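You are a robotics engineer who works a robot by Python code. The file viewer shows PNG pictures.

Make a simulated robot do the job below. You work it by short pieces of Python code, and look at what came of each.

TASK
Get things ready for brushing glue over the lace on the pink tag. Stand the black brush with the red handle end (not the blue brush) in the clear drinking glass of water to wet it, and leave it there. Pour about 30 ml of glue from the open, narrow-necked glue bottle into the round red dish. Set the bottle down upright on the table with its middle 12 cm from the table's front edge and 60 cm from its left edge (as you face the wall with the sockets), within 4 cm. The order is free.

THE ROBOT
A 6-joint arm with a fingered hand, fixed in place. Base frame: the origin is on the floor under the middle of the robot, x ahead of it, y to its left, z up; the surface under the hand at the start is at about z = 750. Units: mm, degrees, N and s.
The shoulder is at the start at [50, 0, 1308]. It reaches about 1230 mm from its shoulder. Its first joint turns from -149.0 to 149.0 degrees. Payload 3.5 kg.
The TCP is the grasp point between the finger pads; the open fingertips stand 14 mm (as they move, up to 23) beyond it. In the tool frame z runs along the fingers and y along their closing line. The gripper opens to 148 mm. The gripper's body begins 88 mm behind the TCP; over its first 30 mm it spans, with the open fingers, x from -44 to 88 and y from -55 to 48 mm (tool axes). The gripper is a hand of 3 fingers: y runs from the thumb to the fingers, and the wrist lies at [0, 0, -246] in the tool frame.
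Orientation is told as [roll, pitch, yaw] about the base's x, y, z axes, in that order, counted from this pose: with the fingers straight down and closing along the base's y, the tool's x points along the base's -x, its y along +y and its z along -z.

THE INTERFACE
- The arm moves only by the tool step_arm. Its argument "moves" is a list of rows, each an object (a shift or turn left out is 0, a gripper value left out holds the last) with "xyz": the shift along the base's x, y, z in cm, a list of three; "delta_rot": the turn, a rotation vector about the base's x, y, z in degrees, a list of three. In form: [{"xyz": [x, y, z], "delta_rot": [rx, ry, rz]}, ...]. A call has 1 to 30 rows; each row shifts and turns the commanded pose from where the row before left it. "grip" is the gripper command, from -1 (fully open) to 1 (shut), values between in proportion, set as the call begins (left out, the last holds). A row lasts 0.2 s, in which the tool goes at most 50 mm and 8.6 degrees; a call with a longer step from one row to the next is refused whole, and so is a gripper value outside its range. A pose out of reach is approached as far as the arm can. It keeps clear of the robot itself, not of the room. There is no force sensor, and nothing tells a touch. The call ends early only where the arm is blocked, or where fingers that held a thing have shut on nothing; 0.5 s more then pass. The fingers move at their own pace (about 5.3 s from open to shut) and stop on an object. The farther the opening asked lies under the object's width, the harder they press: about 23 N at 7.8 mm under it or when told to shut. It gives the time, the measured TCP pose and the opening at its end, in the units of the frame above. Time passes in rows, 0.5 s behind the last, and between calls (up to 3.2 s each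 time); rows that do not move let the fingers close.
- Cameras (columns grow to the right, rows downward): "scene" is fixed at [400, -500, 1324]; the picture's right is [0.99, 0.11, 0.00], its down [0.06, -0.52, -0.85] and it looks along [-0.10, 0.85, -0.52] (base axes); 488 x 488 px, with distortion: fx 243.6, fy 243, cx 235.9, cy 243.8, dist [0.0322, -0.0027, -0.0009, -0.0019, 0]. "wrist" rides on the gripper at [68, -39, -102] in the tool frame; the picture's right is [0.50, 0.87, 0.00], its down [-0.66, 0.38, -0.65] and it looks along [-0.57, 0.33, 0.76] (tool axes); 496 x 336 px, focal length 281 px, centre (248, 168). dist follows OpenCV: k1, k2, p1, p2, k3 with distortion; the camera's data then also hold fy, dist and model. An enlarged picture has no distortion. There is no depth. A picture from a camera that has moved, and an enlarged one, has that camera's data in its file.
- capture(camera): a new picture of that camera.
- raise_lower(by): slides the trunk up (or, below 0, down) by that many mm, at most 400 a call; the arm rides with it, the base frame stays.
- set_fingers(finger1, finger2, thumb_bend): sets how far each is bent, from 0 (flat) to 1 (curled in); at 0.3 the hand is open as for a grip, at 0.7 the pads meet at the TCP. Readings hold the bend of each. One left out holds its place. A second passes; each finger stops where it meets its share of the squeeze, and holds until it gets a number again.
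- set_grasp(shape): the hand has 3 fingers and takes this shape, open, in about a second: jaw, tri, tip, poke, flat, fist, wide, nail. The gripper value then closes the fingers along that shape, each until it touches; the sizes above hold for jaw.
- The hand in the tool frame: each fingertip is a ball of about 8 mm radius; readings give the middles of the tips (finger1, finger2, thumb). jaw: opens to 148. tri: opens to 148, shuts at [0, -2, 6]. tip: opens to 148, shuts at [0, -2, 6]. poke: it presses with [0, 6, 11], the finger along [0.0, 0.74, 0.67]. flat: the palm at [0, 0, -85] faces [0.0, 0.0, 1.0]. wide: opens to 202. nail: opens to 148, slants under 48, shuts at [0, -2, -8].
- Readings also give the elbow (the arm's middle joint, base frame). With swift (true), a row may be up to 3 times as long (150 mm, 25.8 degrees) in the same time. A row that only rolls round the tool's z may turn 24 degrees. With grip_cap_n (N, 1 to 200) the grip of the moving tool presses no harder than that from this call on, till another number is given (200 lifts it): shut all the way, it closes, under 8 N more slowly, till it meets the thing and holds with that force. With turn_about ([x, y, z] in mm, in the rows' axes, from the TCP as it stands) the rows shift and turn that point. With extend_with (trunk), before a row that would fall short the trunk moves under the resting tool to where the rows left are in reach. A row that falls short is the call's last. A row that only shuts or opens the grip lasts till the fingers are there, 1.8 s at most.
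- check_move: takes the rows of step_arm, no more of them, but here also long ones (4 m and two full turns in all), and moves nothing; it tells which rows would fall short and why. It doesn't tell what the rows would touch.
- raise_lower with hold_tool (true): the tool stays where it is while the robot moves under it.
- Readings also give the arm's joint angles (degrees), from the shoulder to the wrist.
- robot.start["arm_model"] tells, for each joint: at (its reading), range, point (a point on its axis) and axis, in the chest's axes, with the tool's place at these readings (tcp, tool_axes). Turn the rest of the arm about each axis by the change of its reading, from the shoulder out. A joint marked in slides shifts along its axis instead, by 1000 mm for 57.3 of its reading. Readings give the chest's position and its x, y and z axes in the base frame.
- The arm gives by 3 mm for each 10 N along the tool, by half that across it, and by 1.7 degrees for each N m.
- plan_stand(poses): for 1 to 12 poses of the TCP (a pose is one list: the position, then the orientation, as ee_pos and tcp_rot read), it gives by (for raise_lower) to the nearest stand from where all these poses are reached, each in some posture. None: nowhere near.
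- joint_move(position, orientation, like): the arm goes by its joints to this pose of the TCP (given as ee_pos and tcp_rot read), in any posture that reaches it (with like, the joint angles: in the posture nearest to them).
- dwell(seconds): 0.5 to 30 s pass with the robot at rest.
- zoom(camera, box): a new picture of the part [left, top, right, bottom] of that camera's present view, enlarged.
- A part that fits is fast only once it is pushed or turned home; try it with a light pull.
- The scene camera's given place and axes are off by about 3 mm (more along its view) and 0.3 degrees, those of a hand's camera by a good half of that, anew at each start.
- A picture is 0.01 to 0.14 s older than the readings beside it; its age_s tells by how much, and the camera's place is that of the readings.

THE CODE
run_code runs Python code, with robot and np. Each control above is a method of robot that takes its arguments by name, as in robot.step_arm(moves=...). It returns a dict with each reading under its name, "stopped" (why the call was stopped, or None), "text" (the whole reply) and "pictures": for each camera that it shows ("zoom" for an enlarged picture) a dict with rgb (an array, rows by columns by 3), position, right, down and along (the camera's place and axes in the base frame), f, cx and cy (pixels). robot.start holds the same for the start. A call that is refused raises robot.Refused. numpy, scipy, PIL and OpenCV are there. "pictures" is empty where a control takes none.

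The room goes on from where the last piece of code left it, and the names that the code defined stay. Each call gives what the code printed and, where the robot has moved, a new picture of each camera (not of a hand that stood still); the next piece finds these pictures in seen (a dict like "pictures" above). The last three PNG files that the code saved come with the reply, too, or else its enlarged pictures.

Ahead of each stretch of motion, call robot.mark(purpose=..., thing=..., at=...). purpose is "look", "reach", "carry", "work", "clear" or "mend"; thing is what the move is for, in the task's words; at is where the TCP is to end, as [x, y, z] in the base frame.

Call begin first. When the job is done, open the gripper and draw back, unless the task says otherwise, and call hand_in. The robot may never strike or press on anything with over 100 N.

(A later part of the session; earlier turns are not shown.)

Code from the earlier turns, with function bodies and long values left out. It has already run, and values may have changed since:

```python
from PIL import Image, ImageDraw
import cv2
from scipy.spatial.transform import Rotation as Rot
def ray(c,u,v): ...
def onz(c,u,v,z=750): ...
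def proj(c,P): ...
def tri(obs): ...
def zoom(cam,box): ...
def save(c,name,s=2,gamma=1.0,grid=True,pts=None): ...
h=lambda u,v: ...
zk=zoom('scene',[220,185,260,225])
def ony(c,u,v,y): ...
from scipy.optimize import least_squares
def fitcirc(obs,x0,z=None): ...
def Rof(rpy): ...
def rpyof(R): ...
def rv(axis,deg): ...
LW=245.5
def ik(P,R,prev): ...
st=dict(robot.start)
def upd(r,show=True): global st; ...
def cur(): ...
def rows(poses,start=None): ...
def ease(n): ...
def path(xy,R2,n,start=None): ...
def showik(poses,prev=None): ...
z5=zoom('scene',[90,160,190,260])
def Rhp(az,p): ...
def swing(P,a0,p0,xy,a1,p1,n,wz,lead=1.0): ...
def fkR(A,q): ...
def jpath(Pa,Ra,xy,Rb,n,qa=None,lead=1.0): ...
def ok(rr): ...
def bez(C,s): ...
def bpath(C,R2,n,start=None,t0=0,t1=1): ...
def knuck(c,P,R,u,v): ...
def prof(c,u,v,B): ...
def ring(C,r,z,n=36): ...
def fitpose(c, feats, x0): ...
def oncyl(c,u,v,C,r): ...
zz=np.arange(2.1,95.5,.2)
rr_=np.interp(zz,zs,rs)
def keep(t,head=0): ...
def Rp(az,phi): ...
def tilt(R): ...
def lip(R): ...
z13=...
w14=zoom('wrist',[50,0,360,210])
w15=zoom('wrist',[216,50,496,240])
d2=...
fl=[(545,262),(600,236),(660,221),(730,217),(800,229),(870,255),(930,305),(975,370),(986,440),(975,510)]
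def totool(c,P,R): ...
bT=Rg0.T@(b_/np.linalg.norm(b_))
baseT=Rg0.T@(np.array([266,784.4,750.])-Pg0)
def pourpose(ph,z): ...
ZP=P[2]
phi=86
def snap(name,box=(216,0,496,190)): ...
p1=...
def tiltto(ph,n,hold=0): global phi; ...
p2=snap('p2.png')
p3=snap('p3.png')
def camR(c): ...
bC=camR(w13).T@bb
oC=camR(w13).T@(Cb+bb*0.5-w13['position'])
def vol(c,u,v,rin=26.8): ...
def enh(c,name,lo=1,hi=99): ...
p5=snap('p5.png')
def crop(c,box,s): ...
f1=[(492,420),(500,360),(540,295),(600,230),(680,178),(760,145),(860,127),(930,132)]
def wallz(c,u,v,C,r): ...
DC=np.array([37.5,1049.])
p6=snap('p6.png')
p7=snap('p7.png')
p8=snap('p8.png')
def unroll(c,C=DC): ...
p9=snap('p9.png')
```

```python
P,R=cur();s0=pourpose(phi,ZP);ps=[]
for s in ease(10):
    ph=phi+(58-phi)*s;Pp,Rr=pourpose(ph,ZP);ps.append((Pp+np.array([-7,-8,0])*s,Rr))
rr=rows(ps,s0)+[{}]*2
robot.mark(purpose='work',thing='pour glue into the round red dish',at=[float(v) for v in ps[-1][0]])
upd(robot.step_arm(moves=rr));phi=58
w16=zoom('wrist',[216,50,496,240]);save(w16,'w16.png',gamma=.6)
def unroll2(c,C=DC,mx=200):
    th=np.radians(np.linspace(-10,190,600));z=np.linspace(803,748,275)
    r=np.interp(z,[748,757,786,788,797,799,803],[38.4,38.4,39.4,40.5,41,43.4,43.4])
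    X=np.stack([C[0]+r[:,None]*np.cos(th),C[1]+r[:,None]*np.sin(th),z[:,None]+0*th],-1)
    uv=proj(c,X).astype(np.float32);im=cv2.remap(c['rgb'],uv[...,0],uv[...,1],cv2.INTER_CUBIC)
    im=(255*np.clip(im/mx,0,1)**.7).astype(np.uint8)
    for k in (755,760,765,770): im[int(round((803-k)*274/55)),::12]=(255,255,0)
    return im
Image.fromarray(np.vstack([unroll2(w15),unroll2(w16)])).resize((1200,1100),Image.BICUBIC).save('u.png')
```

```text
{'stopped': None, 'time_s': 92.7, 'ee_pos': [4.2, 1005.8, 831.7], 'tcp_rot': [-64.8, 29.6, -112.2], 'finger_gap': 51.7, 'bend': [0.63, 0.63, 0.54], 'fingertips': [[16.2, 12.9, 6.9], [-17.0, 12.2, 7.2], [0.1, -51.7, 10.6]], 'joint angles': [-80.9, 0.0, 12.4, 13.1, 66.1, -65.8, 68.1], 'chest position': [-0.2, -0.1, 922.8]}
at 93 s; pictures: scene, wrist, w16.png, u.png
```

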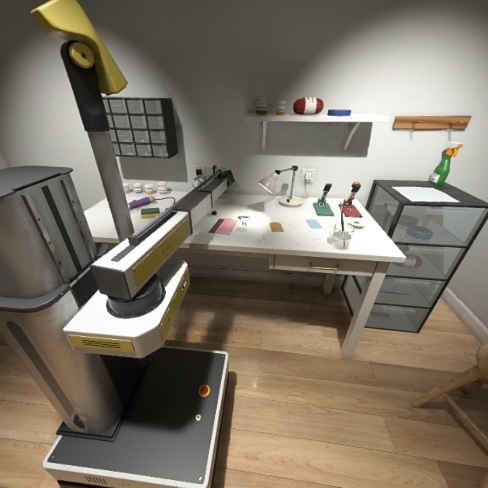

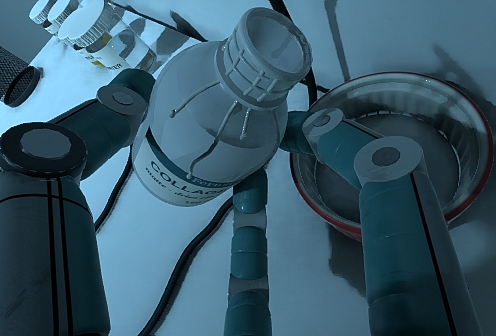

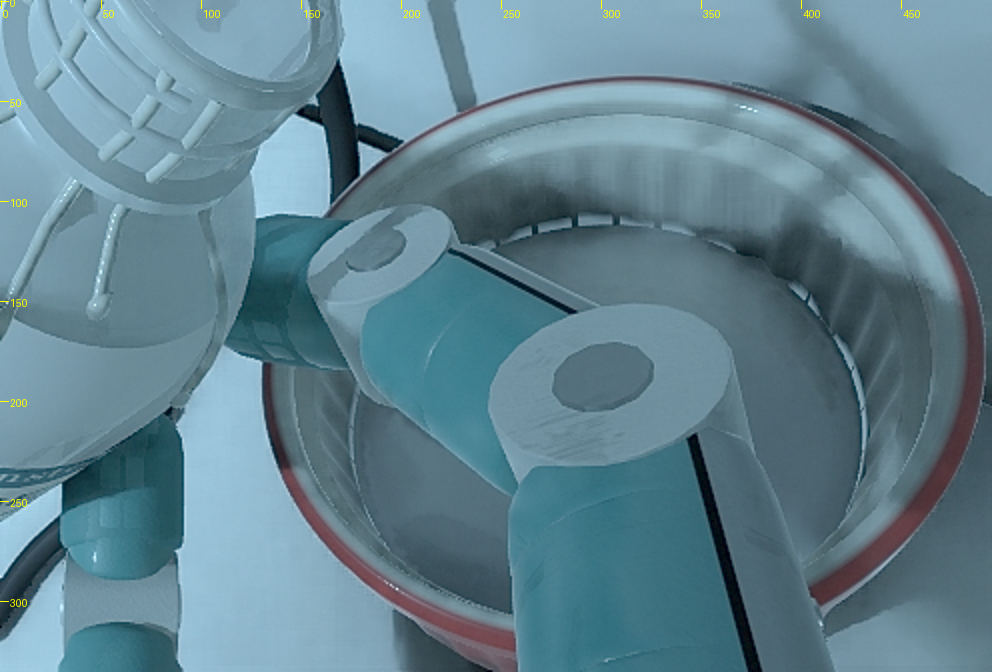

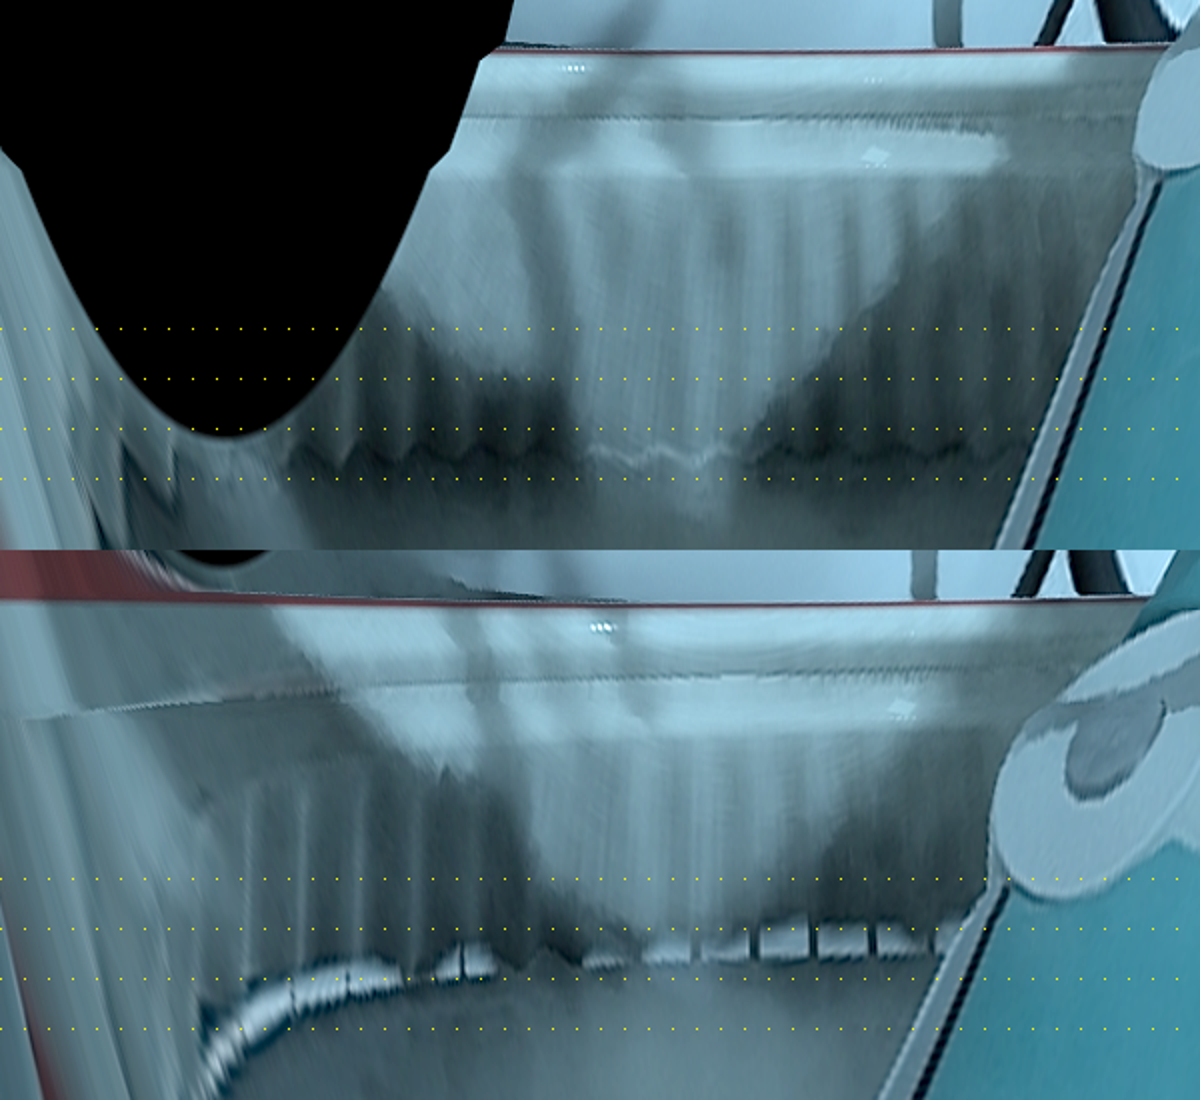

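```python
w17=zoom('wrist',[284,66,496,210]);save(w17,'w17.png',gamma=.6)
w18=zoom('wrist',[284,130,432,230]);save(w18,'w18.png',gamma=.6)
w19=zoom('wrist',[348,85,496,185]);save(w19,'w19.png',gamma=.6)
```

```text
at 93 s; pictures: w17.png, w18.png, w19.png
```

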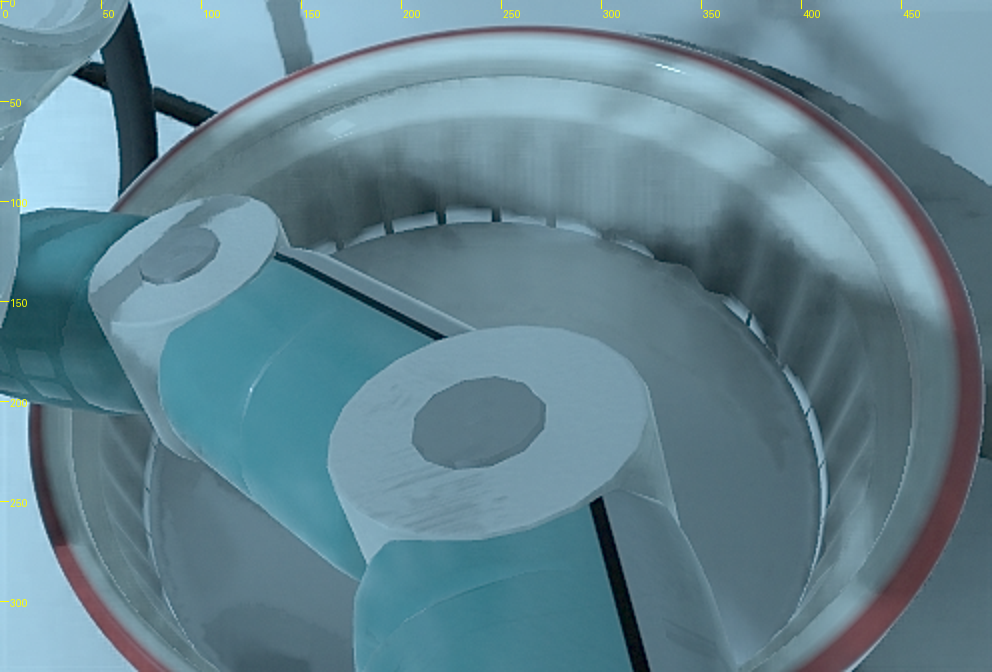

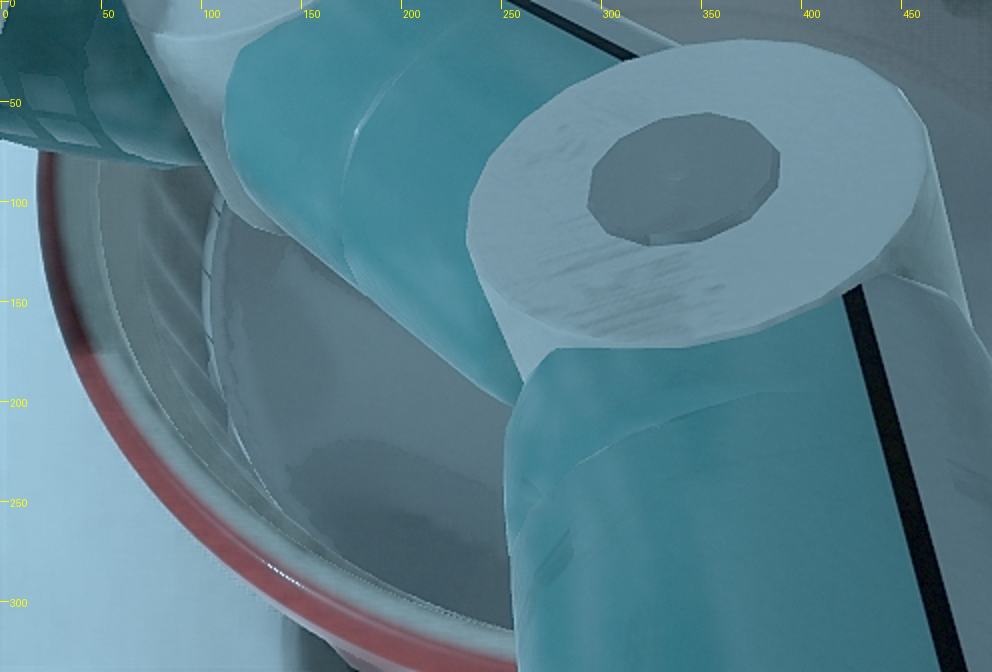

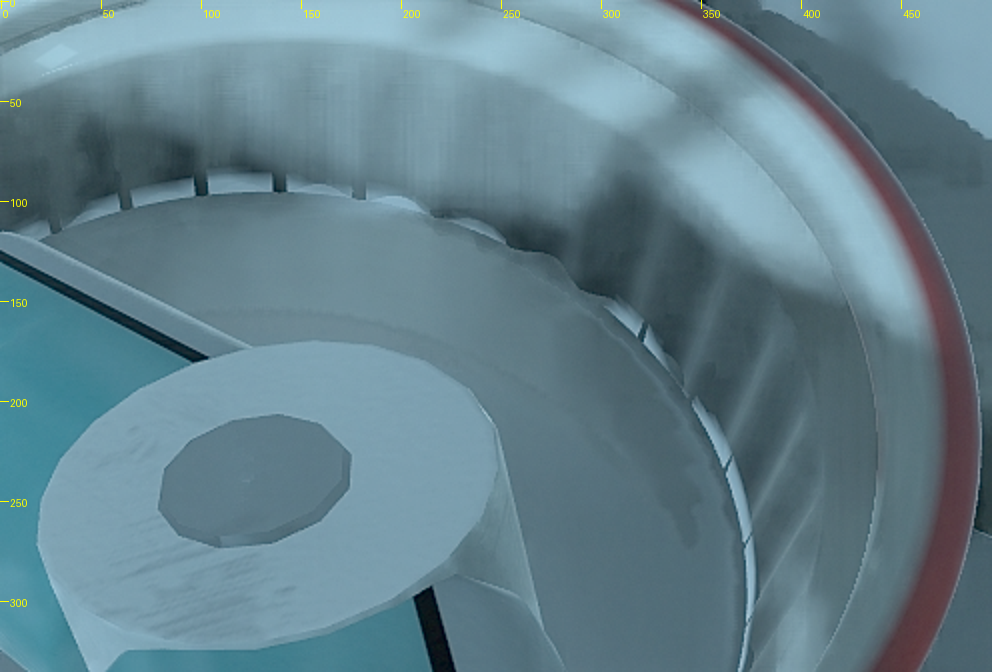

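```python
rimA=[(115,208),(160,160),(220,112),(310,65),(420,35),(520,26),(630,33),(730,60),(830,113),(910,188),(960,270),(983,380),(972,480),(940,560),(890,630),(125,668),(80,610),(45,530),(29,440)]
ledgeA=[(260,140),(350,100),(450,78),(530,74),(620,84),(720,117),(800,172),(870,255),(905,340),(913,410),(900,500),(870,570),(72,440),(85,520),(120,595)]
glueA=[(340,250),(390,234),(445,224),(500,222),(555,227),(600,238),(650,257),(720,302),(760,345),(790,395),(812,455),(820,520),(812,580),(160,445),(151,490),(152,550)]
glueB=[(420,214),(470,208),(520,214),(575,223),(630,242),(740,303),(800,385),(822,440),(828,500),(145,500)]
def conc(c,sets,z0=798.7):
    def f(x):
        o=[]
        for i,Pp in enumerate(sets):
            z=z0 if i==0 else x[2+2*i];o+=[np.hypot(*(onz(c,*h(u,v),z)[:2]-x[:2]))-x[3+2*i] for u,v in Pp]
        return o+[x[2]-z0]
    s=least_squares(f,[38,1048]+[z0,43]+[770,38]*(len(sets)-1));return s.x,np.abs(s.fun).max().round(2)
print(conc(w17,[rimA,ledgeA,glueA,glueB]))
ledge0=[(520,140),(600,103),(700,83),(780,80),(880,92),(960,122)]
print(conc(w15,[d2,ledge0,fl]))
print(conc(p1,[[(580,3),(500,62),(420,145),(360,240),(325,340),(318,390),(370,585),(440,648),(880,645),(960,580)],f1]))
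```

```text
(array([  38.6, 1046.9,  798.7,   43.5,  795.5,   39.4,  769.4,   36.2,
        771.7,   36.5]), np.float64(0.63))
(array([  38.4, 1047.4,  798.7,   43.6,  784.3,   48.1,  762.2,   37.4]), np.float64(0.76))
(array([  38. , 1047.3,  798.7,   42.9,  763.8,   36.6]), np.float64(0.87))
at 93 s; pictures: none, as the robot has not moved
```

```python
def volneck(c,u,v,rin=10.4):
    b=camR(c)@bC;o=c['position']+camR(c)@oC;p,d=ray(c,*h(u,v))
    q=(p-o)-b*((p-o)@b);e=d-b*(d@b);a=e@e;B_=q@e;t=(-B_+np.sqrt(B_*B_-a*(q@q-rin*rin)))/a;X=p+d*t
    s=np.sqrt(1-b[2]**2);dd=(o[2]+zz*b[2]-X[2])/s;k=np.clip(dd/rr_,-1,1)
    return np.array([np.degrees(np.arccos(b[2])),(X-o)@b,X[2]-(o[2]+95*b[2]-10.4*s),(rr_**2*(np.arccos(k)-k*np.sqrt(1-k*k))).sum()*.2/1000])
print('p2',volneck(p2,188,214),volneck(p2,255,182))
print('p3',volneck(p3,152,186),volneck(p3,255,139))
print('p5',volneck(p5,172,202),volneck(p5,245,166))
print('p6',volneck(p6,175,201),volneck(p6,240,170))
print('p8',volneck(p8,178,206),volneck(p8,250,172))
print('p9',volneck(p9,172,200),volneck(p9,250,157))
print('V0',(np.pi*rr_**2)[zz<36.3].sum()*.2/1000,'cap',(np.pi*rr_**2).sum()*.2/1000)
q6=zoom('wrist',[50,0,360,210])
bx=(120,120,400,336)
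Image.fromarray(np.hstack([crop(w14,bx,2),crop(q6,bx,2)])).save('m.png')
z14=zoom('scene',[183,168,215,200]);enh(z14,'z14.png',30,99.5)
a=Image.fromarray(zk['rgb'][110:360,140:310]).resize((680,1000),Image.BICUBIC);a.save('k2.png')
```

```text
p2 [83.9 79.6  1.4 66.9] [83.9 87.7  0.5 63.3]
p3 [89.2 79.4  6.2 66.3] [89.2 90.3  2.6 51.4]
p5 [89.2 79.3  4.  57.3] [89.2 87.8  1.9 49.1]
p6 [89.2 79.6  3.9 56.8] [89.2 87.1  2.  49.3]
p8 [91.4 79.4  4.  48.7] [91.4 87.8  1.7 40. ]
p9 [92.7 79.4  4.9 47.6] [92.7 88.8  2.3 37.8]
V0 77.16947875699017 cap 161.11023725016275
at 93 s; pictures: m.png, z14.png, k2.png
```

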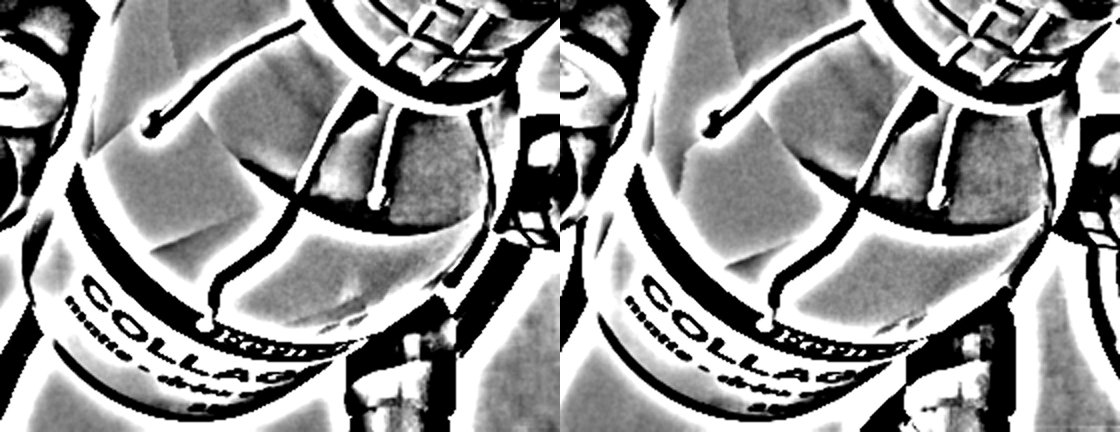

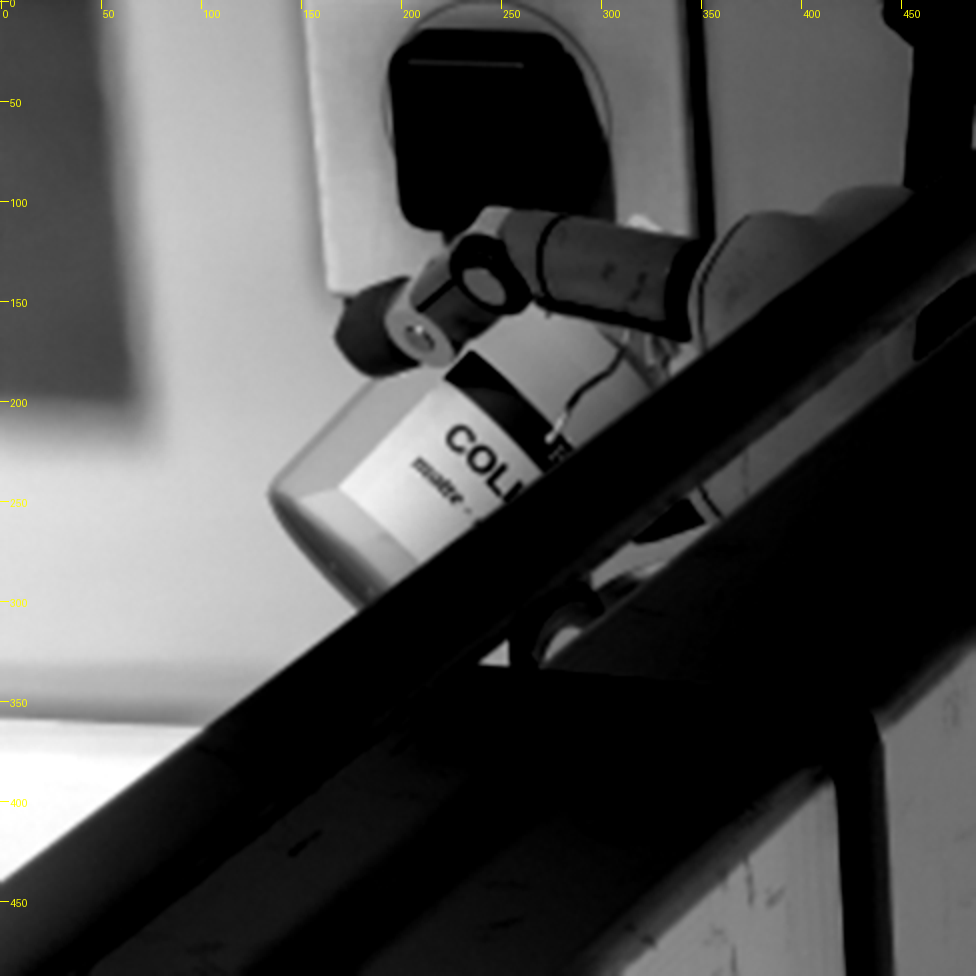

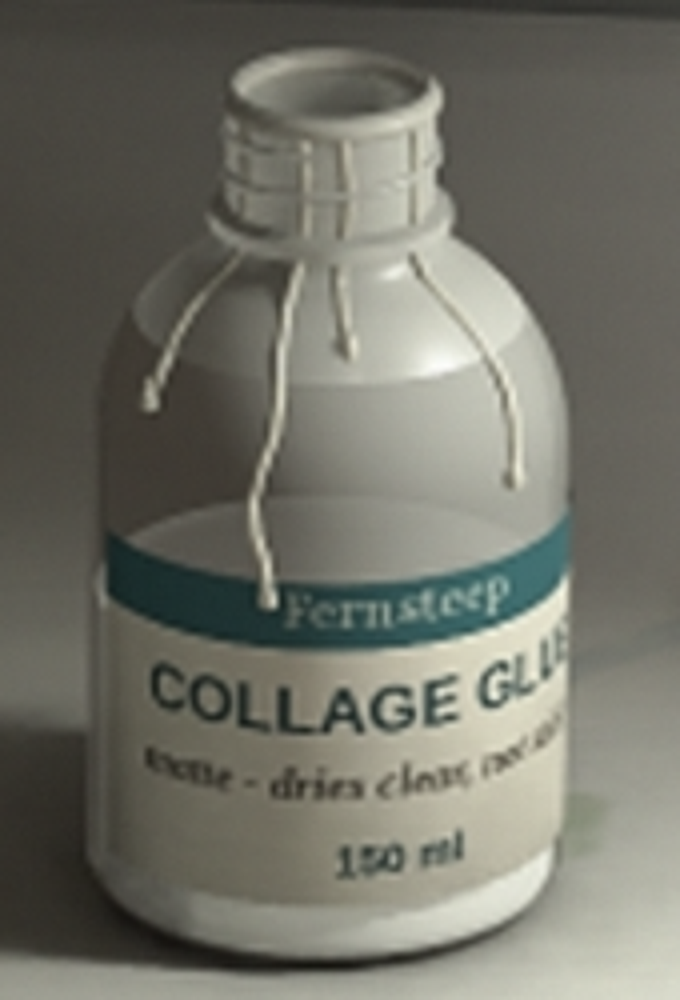

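```python
def bpose(c): return c['position']+camR(c)@oC,camR(c)@bC
def cylpts(o,b,lst,n=48):
    e1=np.cross(b,[0,0,1]);e1/=np.linalg.norm(e1);e2=np.cross(e1,b)
    return [o+b*z+r*(np.cos(t)*e1+np.sin(t)*e2) for r,z in lst for t in np.linspace(0,6.28,n)]
def hit(c,u,v,o,b,r,sg=-1):
    p,d=ray(c,*h(u,v));q=(p-o)-b*((p-o)@b);e=d-b*(d@b);a=e@e;B_=q@e;return p+d*(-B_+sg*np.sqrt(B_*B_-a*(q@q-r*r)))/a
def vlev(o,b,zl,rin=26.8,fl=2):
    s=np.sqrt(1-b[2]**2);r=rr_+rin-26.8;k=np.clip((o[2]+zz*b[2]-zl)/s/r,-1,1);return (r**2*(np.arccos(k)-k*np.sqrt(1-k*k)))[zz>fl].sum()*.2/1000
o,b=bpose(q6)
Dp=hit(q6,447,565,o,b,28.6);Lc=hit(q6,318,403,o,b,28.1)
print(proj(z14,[Dp,Lc])*2+.5,(Dp-o)@b,(Lc-o)@b)
off=(np.array([[551,437],[472,351]])-(proj(z14,[Dp,Lc])*2+.5)).mean(0)/2;print(off)
z14c=dict(z14,cx=z14['cx']+off[0],cy=z14['cy']+off[1])
for p in [(341,487),(307,494)]:
    X=hit(z14c,*p,o,b,26.8);print(p,(X-o)@b,X[2]-o[2],vlev(o,b,X[2]),vlev(o,b,X[2],26,3))
g=z14['rgb'].astype(float).mean(2);g=np.clip((g-70)/110,0,1)*255
save(dict(z14c,rgb=np.repeat(g[...,None],3,2)),'z14.png',pts=cylpts(o,b,[(28,2),(28,47)]))
a=z13['rgb'][140:250,105:215].astype(float).mean(2);a=np.clip((a-90)/90,0,1)*255
Image.fromarray(a.astype(np.uint8)).resize((880,880),Image.BICUBIC).save('z13c.png')
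for nm,c,pp in [('before',w14,(392,490)),('after',q6,(408,506))]:
    o_,b_=bpose(c);X=hit(c,*pp,o_,b_,26.8,1);print(nm,'far wall',(X-o_)@b_,vlev(o_,b_,X[2]))
    p,d=ray(c,*h(*pp));X=p+d*((o_+2*b_-p)@b_)/(d@b_);print('  floor',np.linalg.norm(X-o_-2*b_),vlev(o_,b_,X[2]))
```

```text
[[549.9 422.8]
 [472.3 339.7]] 47.48929521527723 49.08390733399754
[0.2 6.4]
(341, 487) 10.05448627042849 25.88401616955491 94.0374693026551 86.57547522706558
(307, 494) 4.601681323582703 24.0864920625869 87.83194638311721 80.70755113850255
before far wall -47.141466306914474 0.0
  floor 6.524445674055686 29.62981089065866
after far wall -50.81852947284159 0.0
  floor 2.992500571376839 23.417829704012025
at 93 s; pictures: z14.png, z13c.png
```

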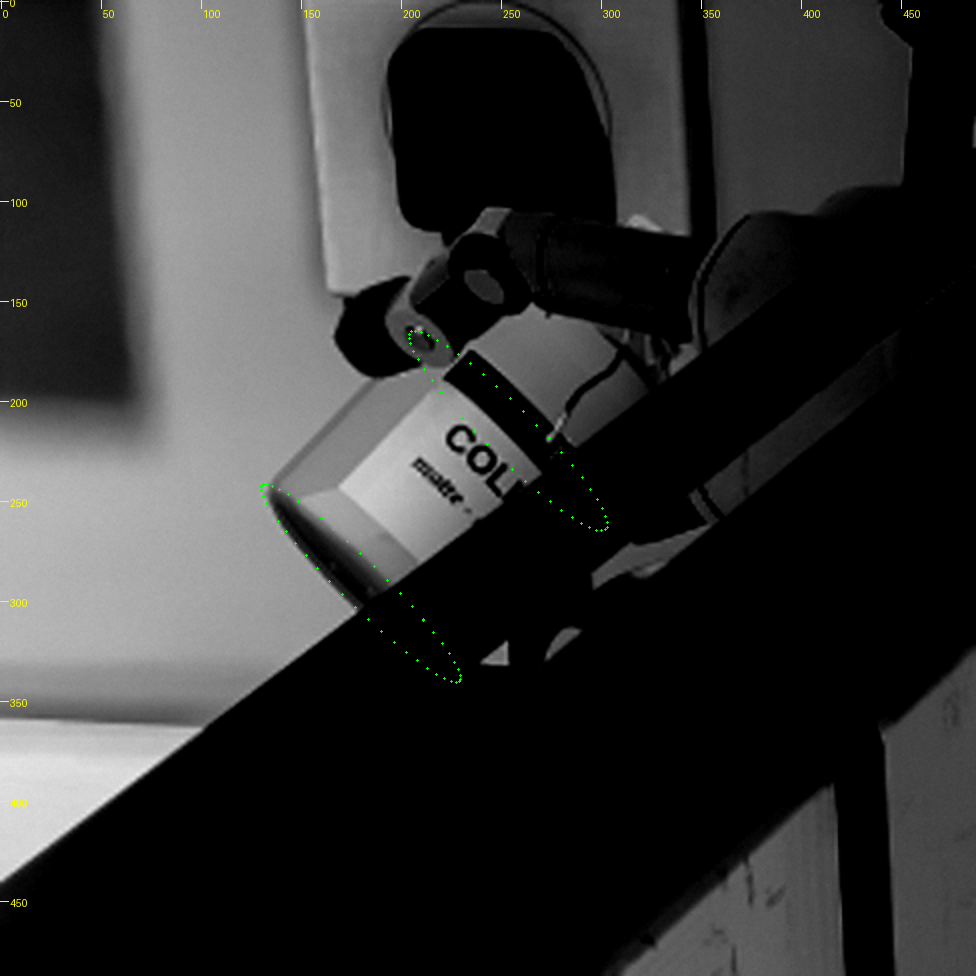

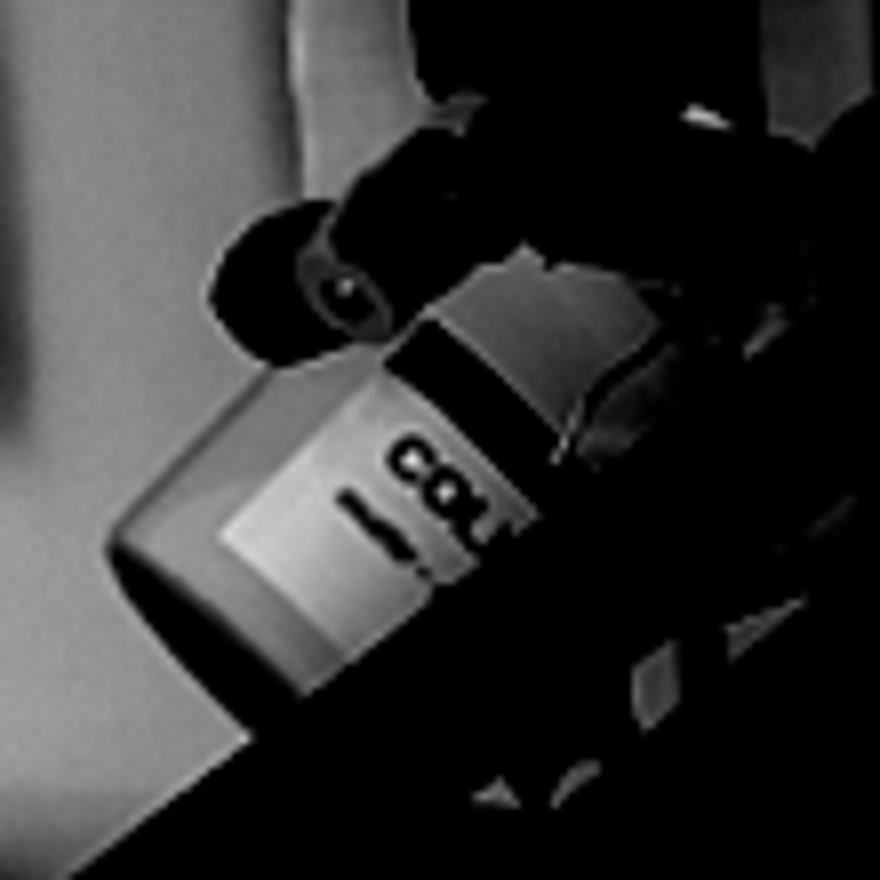

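```python
o0,b0=bpose(w14)
cv=lambda u,v:((u/8+105)*2,(v/8+140)*2)
Dp0=hit(w14,447,565,o0,b0,28.6);Lc0=hit(w14,318,403,o0,b0,28.1)
Lb=hit(z14c,340,486,o,b,28.1);Lb0=w14['position']+camR(w14)@camR(q6).T@(Lb-q6['position'])
pr=proj(z13,[Dp0,Lc0,Lb0])*2+.5;ob=np.array([cv(560,454),cv(432,313),cv(218,536)]);print(ob-pr)
off0=(ob-pr)[2]/2;z13c=dict(z13,cx=z13['cx']+off0[0],cy=z13['cy']+off0[1])
for rin,f_ in [(26.8,2),(26,3)]:
    for p in [(190,503),(230,487),(280,474)]:
        X=hit(z13c,*cv(*p),o0,b0,rin,1);print('before',rin,round((X-o0)@b0,1),round(X[2]-o0[2],1),round(vlev(o0,b0,X[2],rin,f_),1))
    for p in [(310,493),(338,487)]:
        X=hit(z14c,*p,o,b,rin,1);print('after',rin,round((X-o)@b,1),round(X[2]-o[2],1),round(vlev(o,b,X[2],rin,f_),1))
a=z14['rgb'][215:275,130:190].astype(float).mean(2);a=np.clip((a-100)/70,0,1)*255
Image.fromarray(a.astype(np.uint8)).resize((840,840),Image.BICUBIC).save('z14c.png')
```

```text
[[ 0.1  7.1]
 [-1.   4.8]
 [-2.   7.5]]
before 26.8 16.7 19.4 71.5
before 26.8 22.5 20.0 73.6
before 26.8 29.1 20.0 73.7
after 26.8 10.9 13.5 51.0
after 26.8 16.6 13.2 50.1
before 26 16.5 19.8 66.7
before 26 22.3 20.3 68.5
before 26 28.9 20.3 68.3
after 26 10.7 13.9 47.1
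after 26 16.4 13.5 46.0
at 93 s; pictures: z14c.png
```

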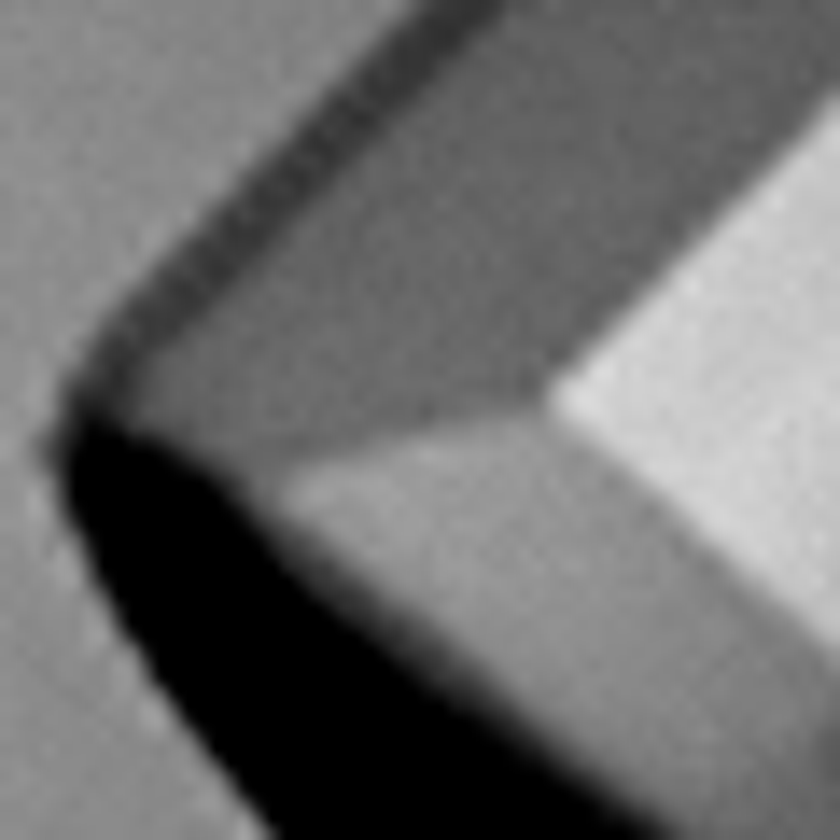

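```python
Pp,Rr=pourpose(58,ZP);s0=(Pp+np.array([-7,-8,0]),Rr);ps=[]
LIP=np.array([35.,1044.])
for i,ph in enumerate([61,67,74,81,87,92,96,99,101.5,103.2,104.2]):
    Pp,Rr=pourpose(ph,ZP);ps.append((Pp+np.array([-9,-9,0])*max(0,1-(i+1)/5),Rr))
rr=rows(ps,s0)+[{}]*19
if ok(rr):
    robot.mark(purpose='work',thing='pour glue into the round red dish',at=[float(v) for v in ps[-1][0]])
    upd(robot.step_arm(moves=rr));phi=104.2
    P,R=cur();print(tilt(R),P+lip(R))
    p10=snap('p10.png')
    Image.fromarray(np.vstack([np.hstack([unroll(p3),unroll(p8)]),np.hstack([unroll(p9),unroll(p10)])])).resize((1260,825),Image.BICUBIC).save('u.png')
```

```text
Traceback (most recent call last):
  File "code47", line 7, in <module>
    if ok(rr):
       ~~^^^^
  File "code14", line 12, in ok
    m1,m2=max(np.linalg.norm(r['xyz']) for r in rr),max(np.linalg.norm(r['delta_rot']) for r in rr)
          ~~~^^^^^^^^^^^^^^^^^^^^^^^^^^^^^^^^^^^^^^
  File "code14", line 12, in <genexpr>
    m1,m2=max(np.linalg.norm(r['xyz']) for r in rr),max(np.linalg.norm(r['delta_rot']) for r in rr)
                             ~^^^^^^^
KeyError: 'xyz'
at 93 s; pictures: none, as the robot has not moved
```

```python
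if ok(rr[:11]):
    robot.mark(purpose='work',thing='pour glue into the round red dish',at=[float(v) for v in ps[-1][0]])
    upd(robot.step_arm(moves=rr));phi=104.2
    P,R=cur();print(tilt(R),P+lip(R))
    p10=snap('p10.png')
    Image.fromarray(np.vstack([np.hstack([unroll(p3),unroll(p8)]),np.hstack([unroll(p9),unroll(p10)])])).resize((1260,825),Image.BICUBIC).save('u.png')
```

```text
0.15 7.0 every row is in reach
{'stopped': None, 'time_s': 99.1, 'ee_pos': [-3.9, 1010.0, 832.1], 'tcp_rot': [-67.6, -12.8, -130.9], 'finger_gap': 51.7, 'bend': [0.63, 0.63, 0.54], 'fingertips': [[16.2, 12.9, 6.9], [-17.0, 12.2, 7.2], [0.1, -51.7, 10.6]], 'joint angles': [-81.5, 0.0, 12.4, 13.2, 65.9, -65.0, 114.5], 'chest position': [-0.5, 0.7, 922.7]}
95.0518167641548 [  34.9 1042.6  833.2]
at 100 s; pictures: scene, wrist, p10.png, u.png
```

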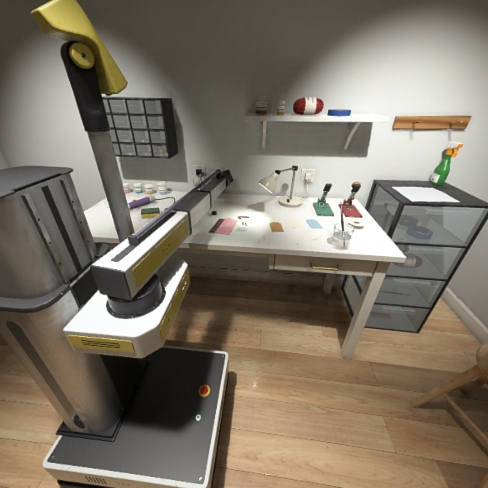

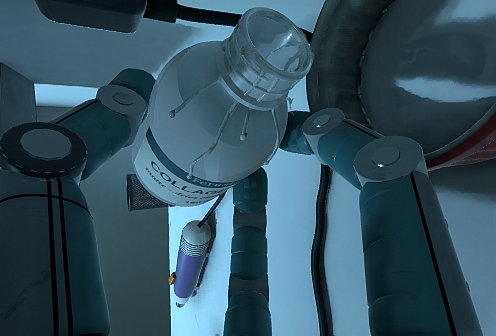

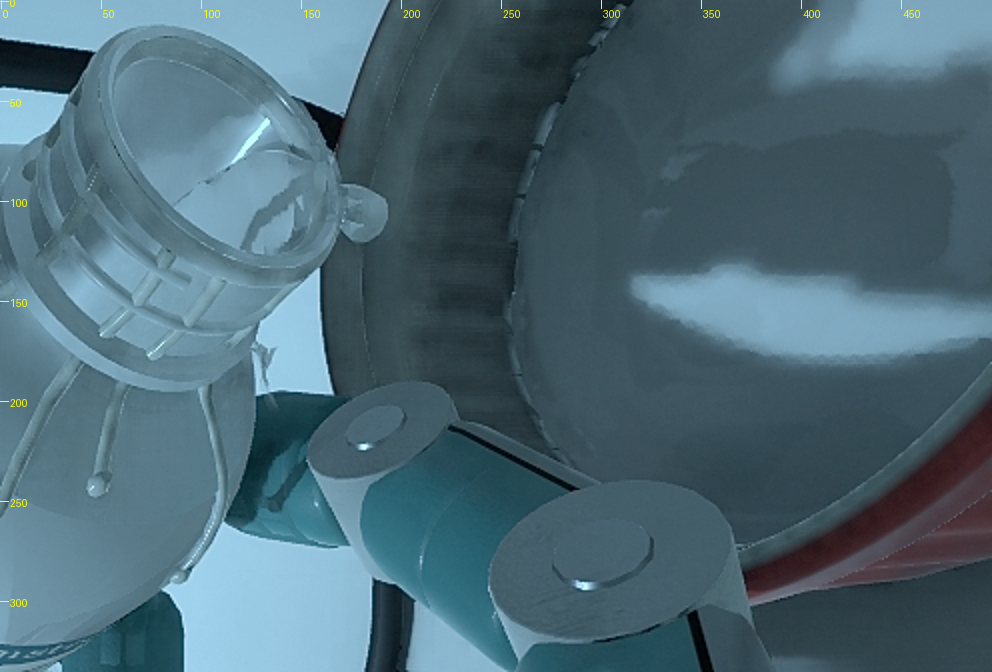

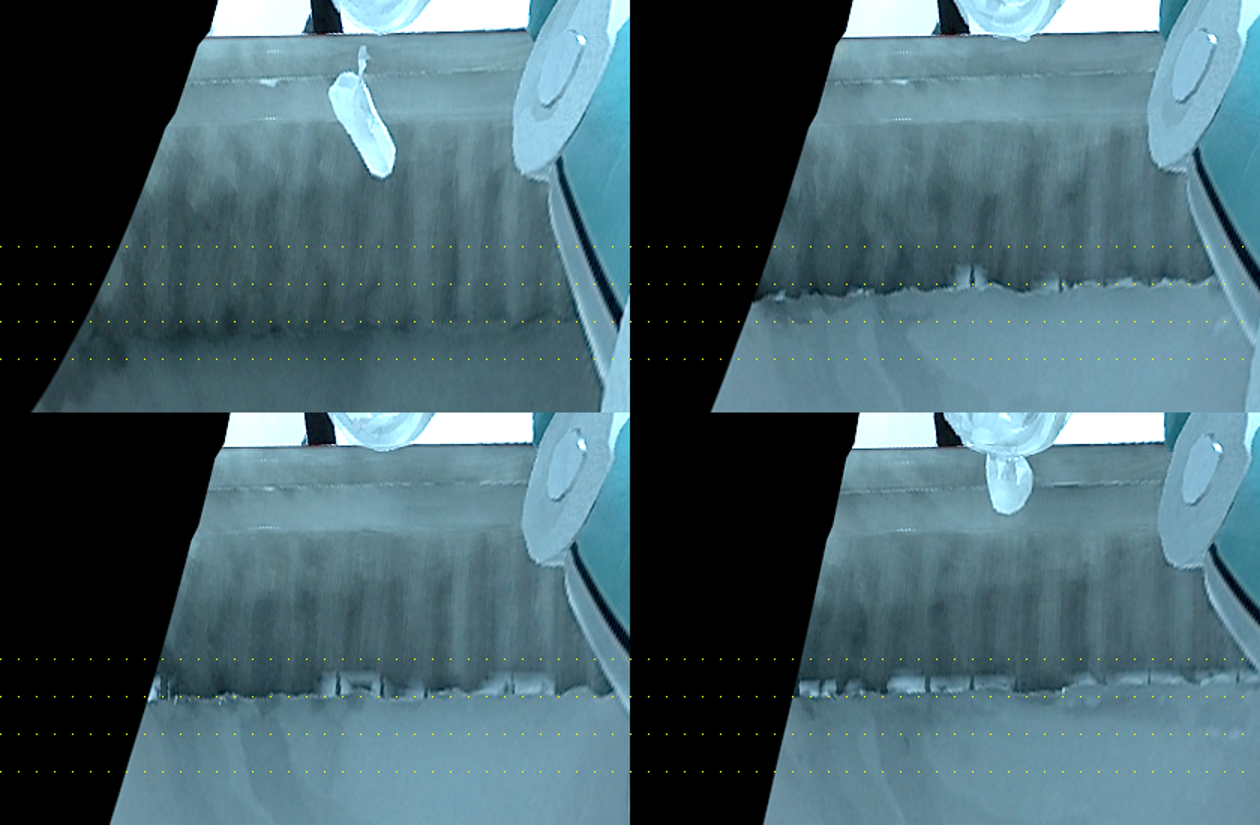

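```python
s0=pourpose(phi,ZP);ps=[]
for s in ease(10):
    ph=phi+(58-phi)*s;Pp,Rr=pourpose(ph,ZP);ps.append((Pp+np.array([-9,-9,0])*s,Rr))
rr=[{}]*10+rows(ps,s0)+[{}]*2
robot.mark(purpose='work',thing='pour glue into the round red dish',at=[float(v) for v in ps[-1][0]])
upd(robot.step_arm(moves=rr));phi=58
w20=zoom('wrist',[284,66,496,210]);save(w20,'w20.png',gamma=.6)
q7=zoom('wrist',[50,0,360,210]);save(q7,'q7.png',gamma=.8)
z15=zoom('scene',[183,168,215,200])
g=z15['rgb'].astype(float).mean(2);g=np.clip((g-50)/130,0,1)*255
save(dict(z15,rgb=np.repeat(g[...,None],3,2)),'z15.png')
```

```text
{'stopped': None, 'time_s': 104.9, 'ee_pos': [3.3, 1006.7, 831.3], 'tcp_rot': [-64.7, 29.7, -112.4], 'finger_gap': 51.7, 'bend': [0.63, 0.63, 0.54], 'fingertips': [[16.2, 12.9, 6.9], [-17.0, 12.2, 7.2], [0.1, -51.7, 10.6]], 'joint angles': [-80.9, 0.0, 12.4, 13.1, 66.0, -65.6, 68.2], 'chest position': [-0.5, 0.7, 922.9]}
at 105 s; pictures: scene, wrist, w20.png, q7.png, z15.png
```

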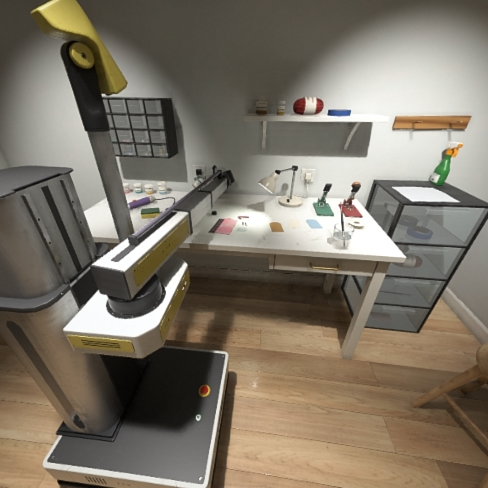

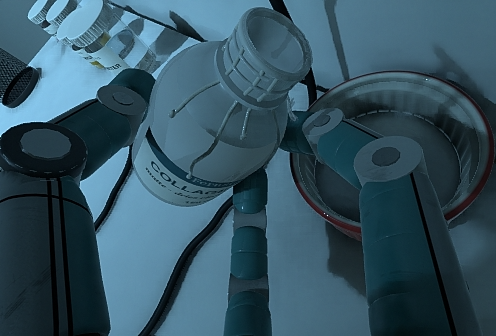

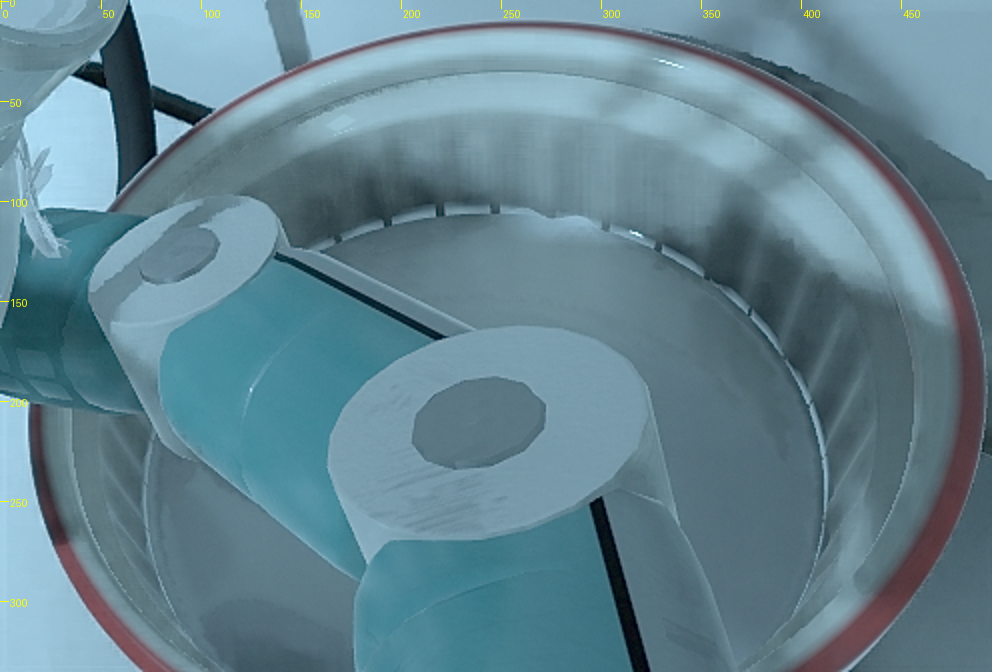

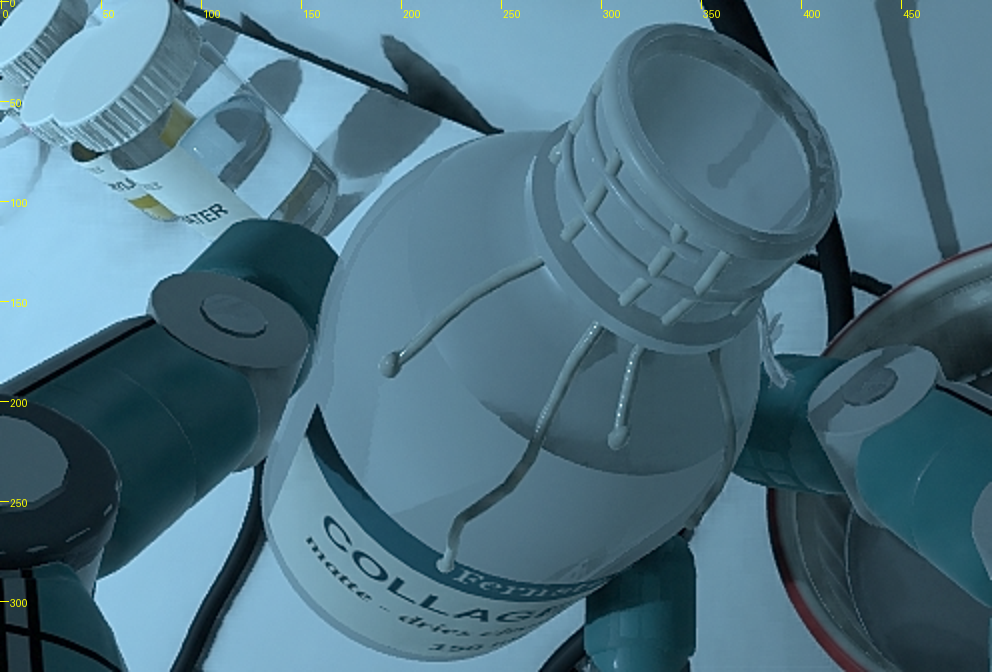

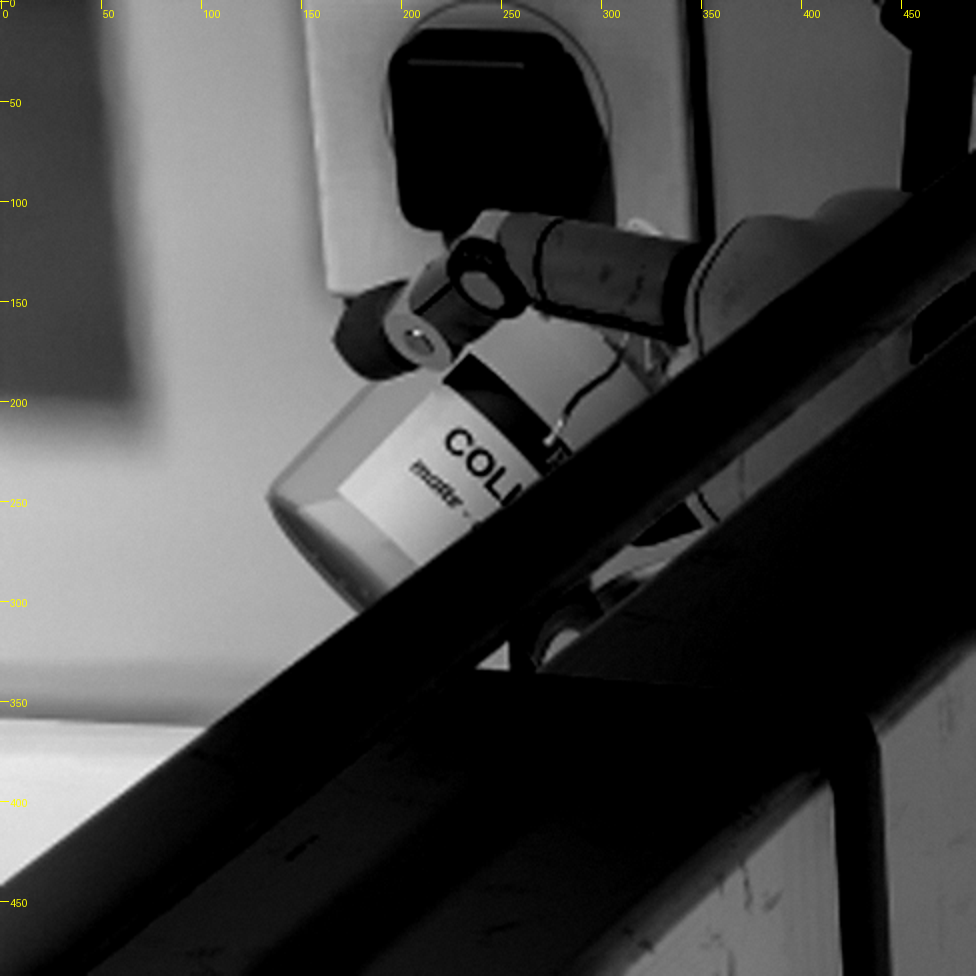

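```python
o,b=bpose(q7)
Lb2=q7['position']+camR(q7)@camR(q6).T@(Lb-q6['position'])
# precise image shift of the label between the two pictures
A_=z14['rgb'][190:260,195:265].astype(np.float32).mean(2);B_=z15['rgb'][190:260,195:265].astype(np.float32).mean(2)
wm=np.eye(2,3,dtype=np.float32);cv2.findTransformECC(A_,B_,wm,cv2.MOTION_TRANSLATION);print(wm[:,2])
off=(np.array([340,486])+2*wm[:,2]-(proj(z15,Lb2)*2+.5))/2
z15c=dict(z15,cx=z15['cx']+off[0],cy=z15['cy']+off[1])
def edge(c,u,v0,v1):
    g=cv2.GaussianBlur(c['rgb'].astype(np.float32).mean(2),(0,0),1)[v0:v1,u];d=np.diff(g);i=np.argmax(d[1:-1])+1
    return v0+i+.5+.5*(d[i-1]-d[i+1])/(d[i-1]-2*d[i]+d[i+1])
for nm,c,(oo,bb_),us,v0,v1 in [('full',z13c,bpose(w14),[129,131,133],196,206),('first',z14c,bpose(q6),[156,159,162,165],238,252),('now',z15c,(o,b),[157,160,163,166],246,257)]:
    out=[]
    for u in us:
        v=edge(c,u,v0,v1);X=hit(c,2*u+.5,2*v+.5,oo,bb_,26.8,1);out.append((round(float(v),1),round(float(vlev(oo,bb_,X[2])),1)))
    print(nm,out)
rimB=[(113,208),(160,155),(220,108),(310,61),(420,30),(520,21),(630,28),(730,55),(830,107),(910,181),(963,268),(986,380),(974,480),(941,560),(890,630),(126,668),(80,610),(45,530),(28,440)]
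glueC=[(338,241),(388,225),(440,216),(496,213),(606,231),(658,251),(706,279),(750,315),(786,359),(810,405),(822,457),(822,515),(158,445),(148,490),(150,550)]
print(conc(w20,[rimB,glueC]))
```

```text
[-0.7  1.7]
full [(197.7, 93.9), (200.9, 75.5), (227.9, 4.6)]
first [(246.9, 49.5), (245.7, 50.1), (245.3, 49.5), (244.3, 49.8)]
now [(251.6, 44.5), (250.5, 44.9), (249.9, 44.8), (249.4, 44.4)]
(array([  38.7, 1046.2,  798.7,   44.1,  770.5,   36.7]), np.float64(0.62))
at 105 s; pictures: none, as the robot has not moved
```

```python
fb=onz(z5,*h(900,587));inkh=ony(z5,*h(905,556),fb[1]+3)[2];print('ink pad top',fb,inkh)
Rf=Rhp(160,22);bf=Rf@bT;ax=np.cross(bf,[0,0,1]);Rf=rv(ax,np.degrees(np.arccos(bf[2])))@Rf
TG=np.array([-2.,535.]);xy=TG-(Rf@baseT)[:2]
P,R=cur();wz=P[2]-LW*R[2,2];w=Rot.from_matrix(Rf@Rhp(160,22).T).as_rotvec();w0=Rot.from_matrix(R@Rp(145,58).T).as_rotvec();ps=[]
for s in ease(21):
    t=np.clip(s/.5,0,1);t=t*t*(3-2*t)*.4+t*.6
    Rs=Rot.from_rotvec(w*s+w0*(1-s)).as_matrix()@Rp(145+15*s,58*(1-t))
    ps.append((np.r_[P[:2]+(xy-P[:2])*s,wz+LW*Rs[2,2]],Rs))
low=np.array([np.r_[(a+r@baseT)[:2],(a+r@baseT)[2]-28*np.sqrt(max(0,1-(r@bT)[2]**2))] for a,r in ps]);print(low[::2])
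showik(ps[::5]);rr=rows(ps)
if ok(rr) and low[low[:,1]<760,2].min()>inkh+8:
    robot.mark(purpose='carry',thing='glue bottle',at=[float(xy[0]),float(xy[1]),796])
    upd(robot.step_arm(moves=rr))
    P,R=cur();print(P+R@baseT,tilt(R))
    W10=robot.capture(camera='wrist')['pictures']['wrist'];save(W10,'w10.png',gamma=.7)
    z16=zoom('scene',[130,170,250,290]);save(z16,'z16.png',gamma=.7)
```

```text
ink pad top [-15.5 642.9 750. ] 767.4956305088298
[[-36.6 973.6 796.8]
 [-32.9 932.5 792.8]
 [-26.2 884.5 787.8]
 [-18.3 839.3 784.6]
 [-11.  796.  783.9]
 [ -6.6 751.1 784.1]
 [ -5.6 702.4 783.7]
 [ -4.6 653.7 783.4]
 [ -3.5 605.1 783. ]
 [ -2.5 556.4 782.5]
 [ -2.  535.  782.3]]
[   3.4 1000.9  831.3] A 81.0 ext 879 [ 66.  -65.7  67.2] W [189.2 868.9 922.4]
[  4.3 888.5 830.8] A 79.2 ext 782 [ 66.7 -70.7  35. ] W [198.1 768.8 922.4]
[  5.4 767.4 830. ] A 76.7 ext 679 [ 67.2 -76.6   4.4] W [206.7 661.5 922.4]
[  6.5 646.4 829. ] A 73.6 ext 578 [ 67.5 -83.2   1.3] W [214.3 554.8 922.4]
[  7.3 552.4 828.1] A 70.4 ext 501 [ 67.4 -89.   -1.4] W [219.4 472.3 922.4]
2.42 7.81 every row is in reach
{'stopped': None, 'time_s': 110.0, 'ee_pos': [8.6, 552.2, 826.8], 'tcp_rot': [4.3, 67.3, -15.8], 'finger_gap': 51.7, 'bend': [0.63, 0.63, 0.54], 'fingertips': [[16.2, 12.9, 6.9], [-17.0, 12.2, 7.2], [0.1, -51.7, 10.6]], 'joint angles': [-70.1, 0.0, 1.5, 2.1, 67.4, -89.6, -1.6], 'chest position': [-0.5, 0.6, 922.9]}
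[ -0.6 534.7 781. ] 0.045519405734163326
at 110 s; pictures: scene, wrist, w10.png, z16.png
```

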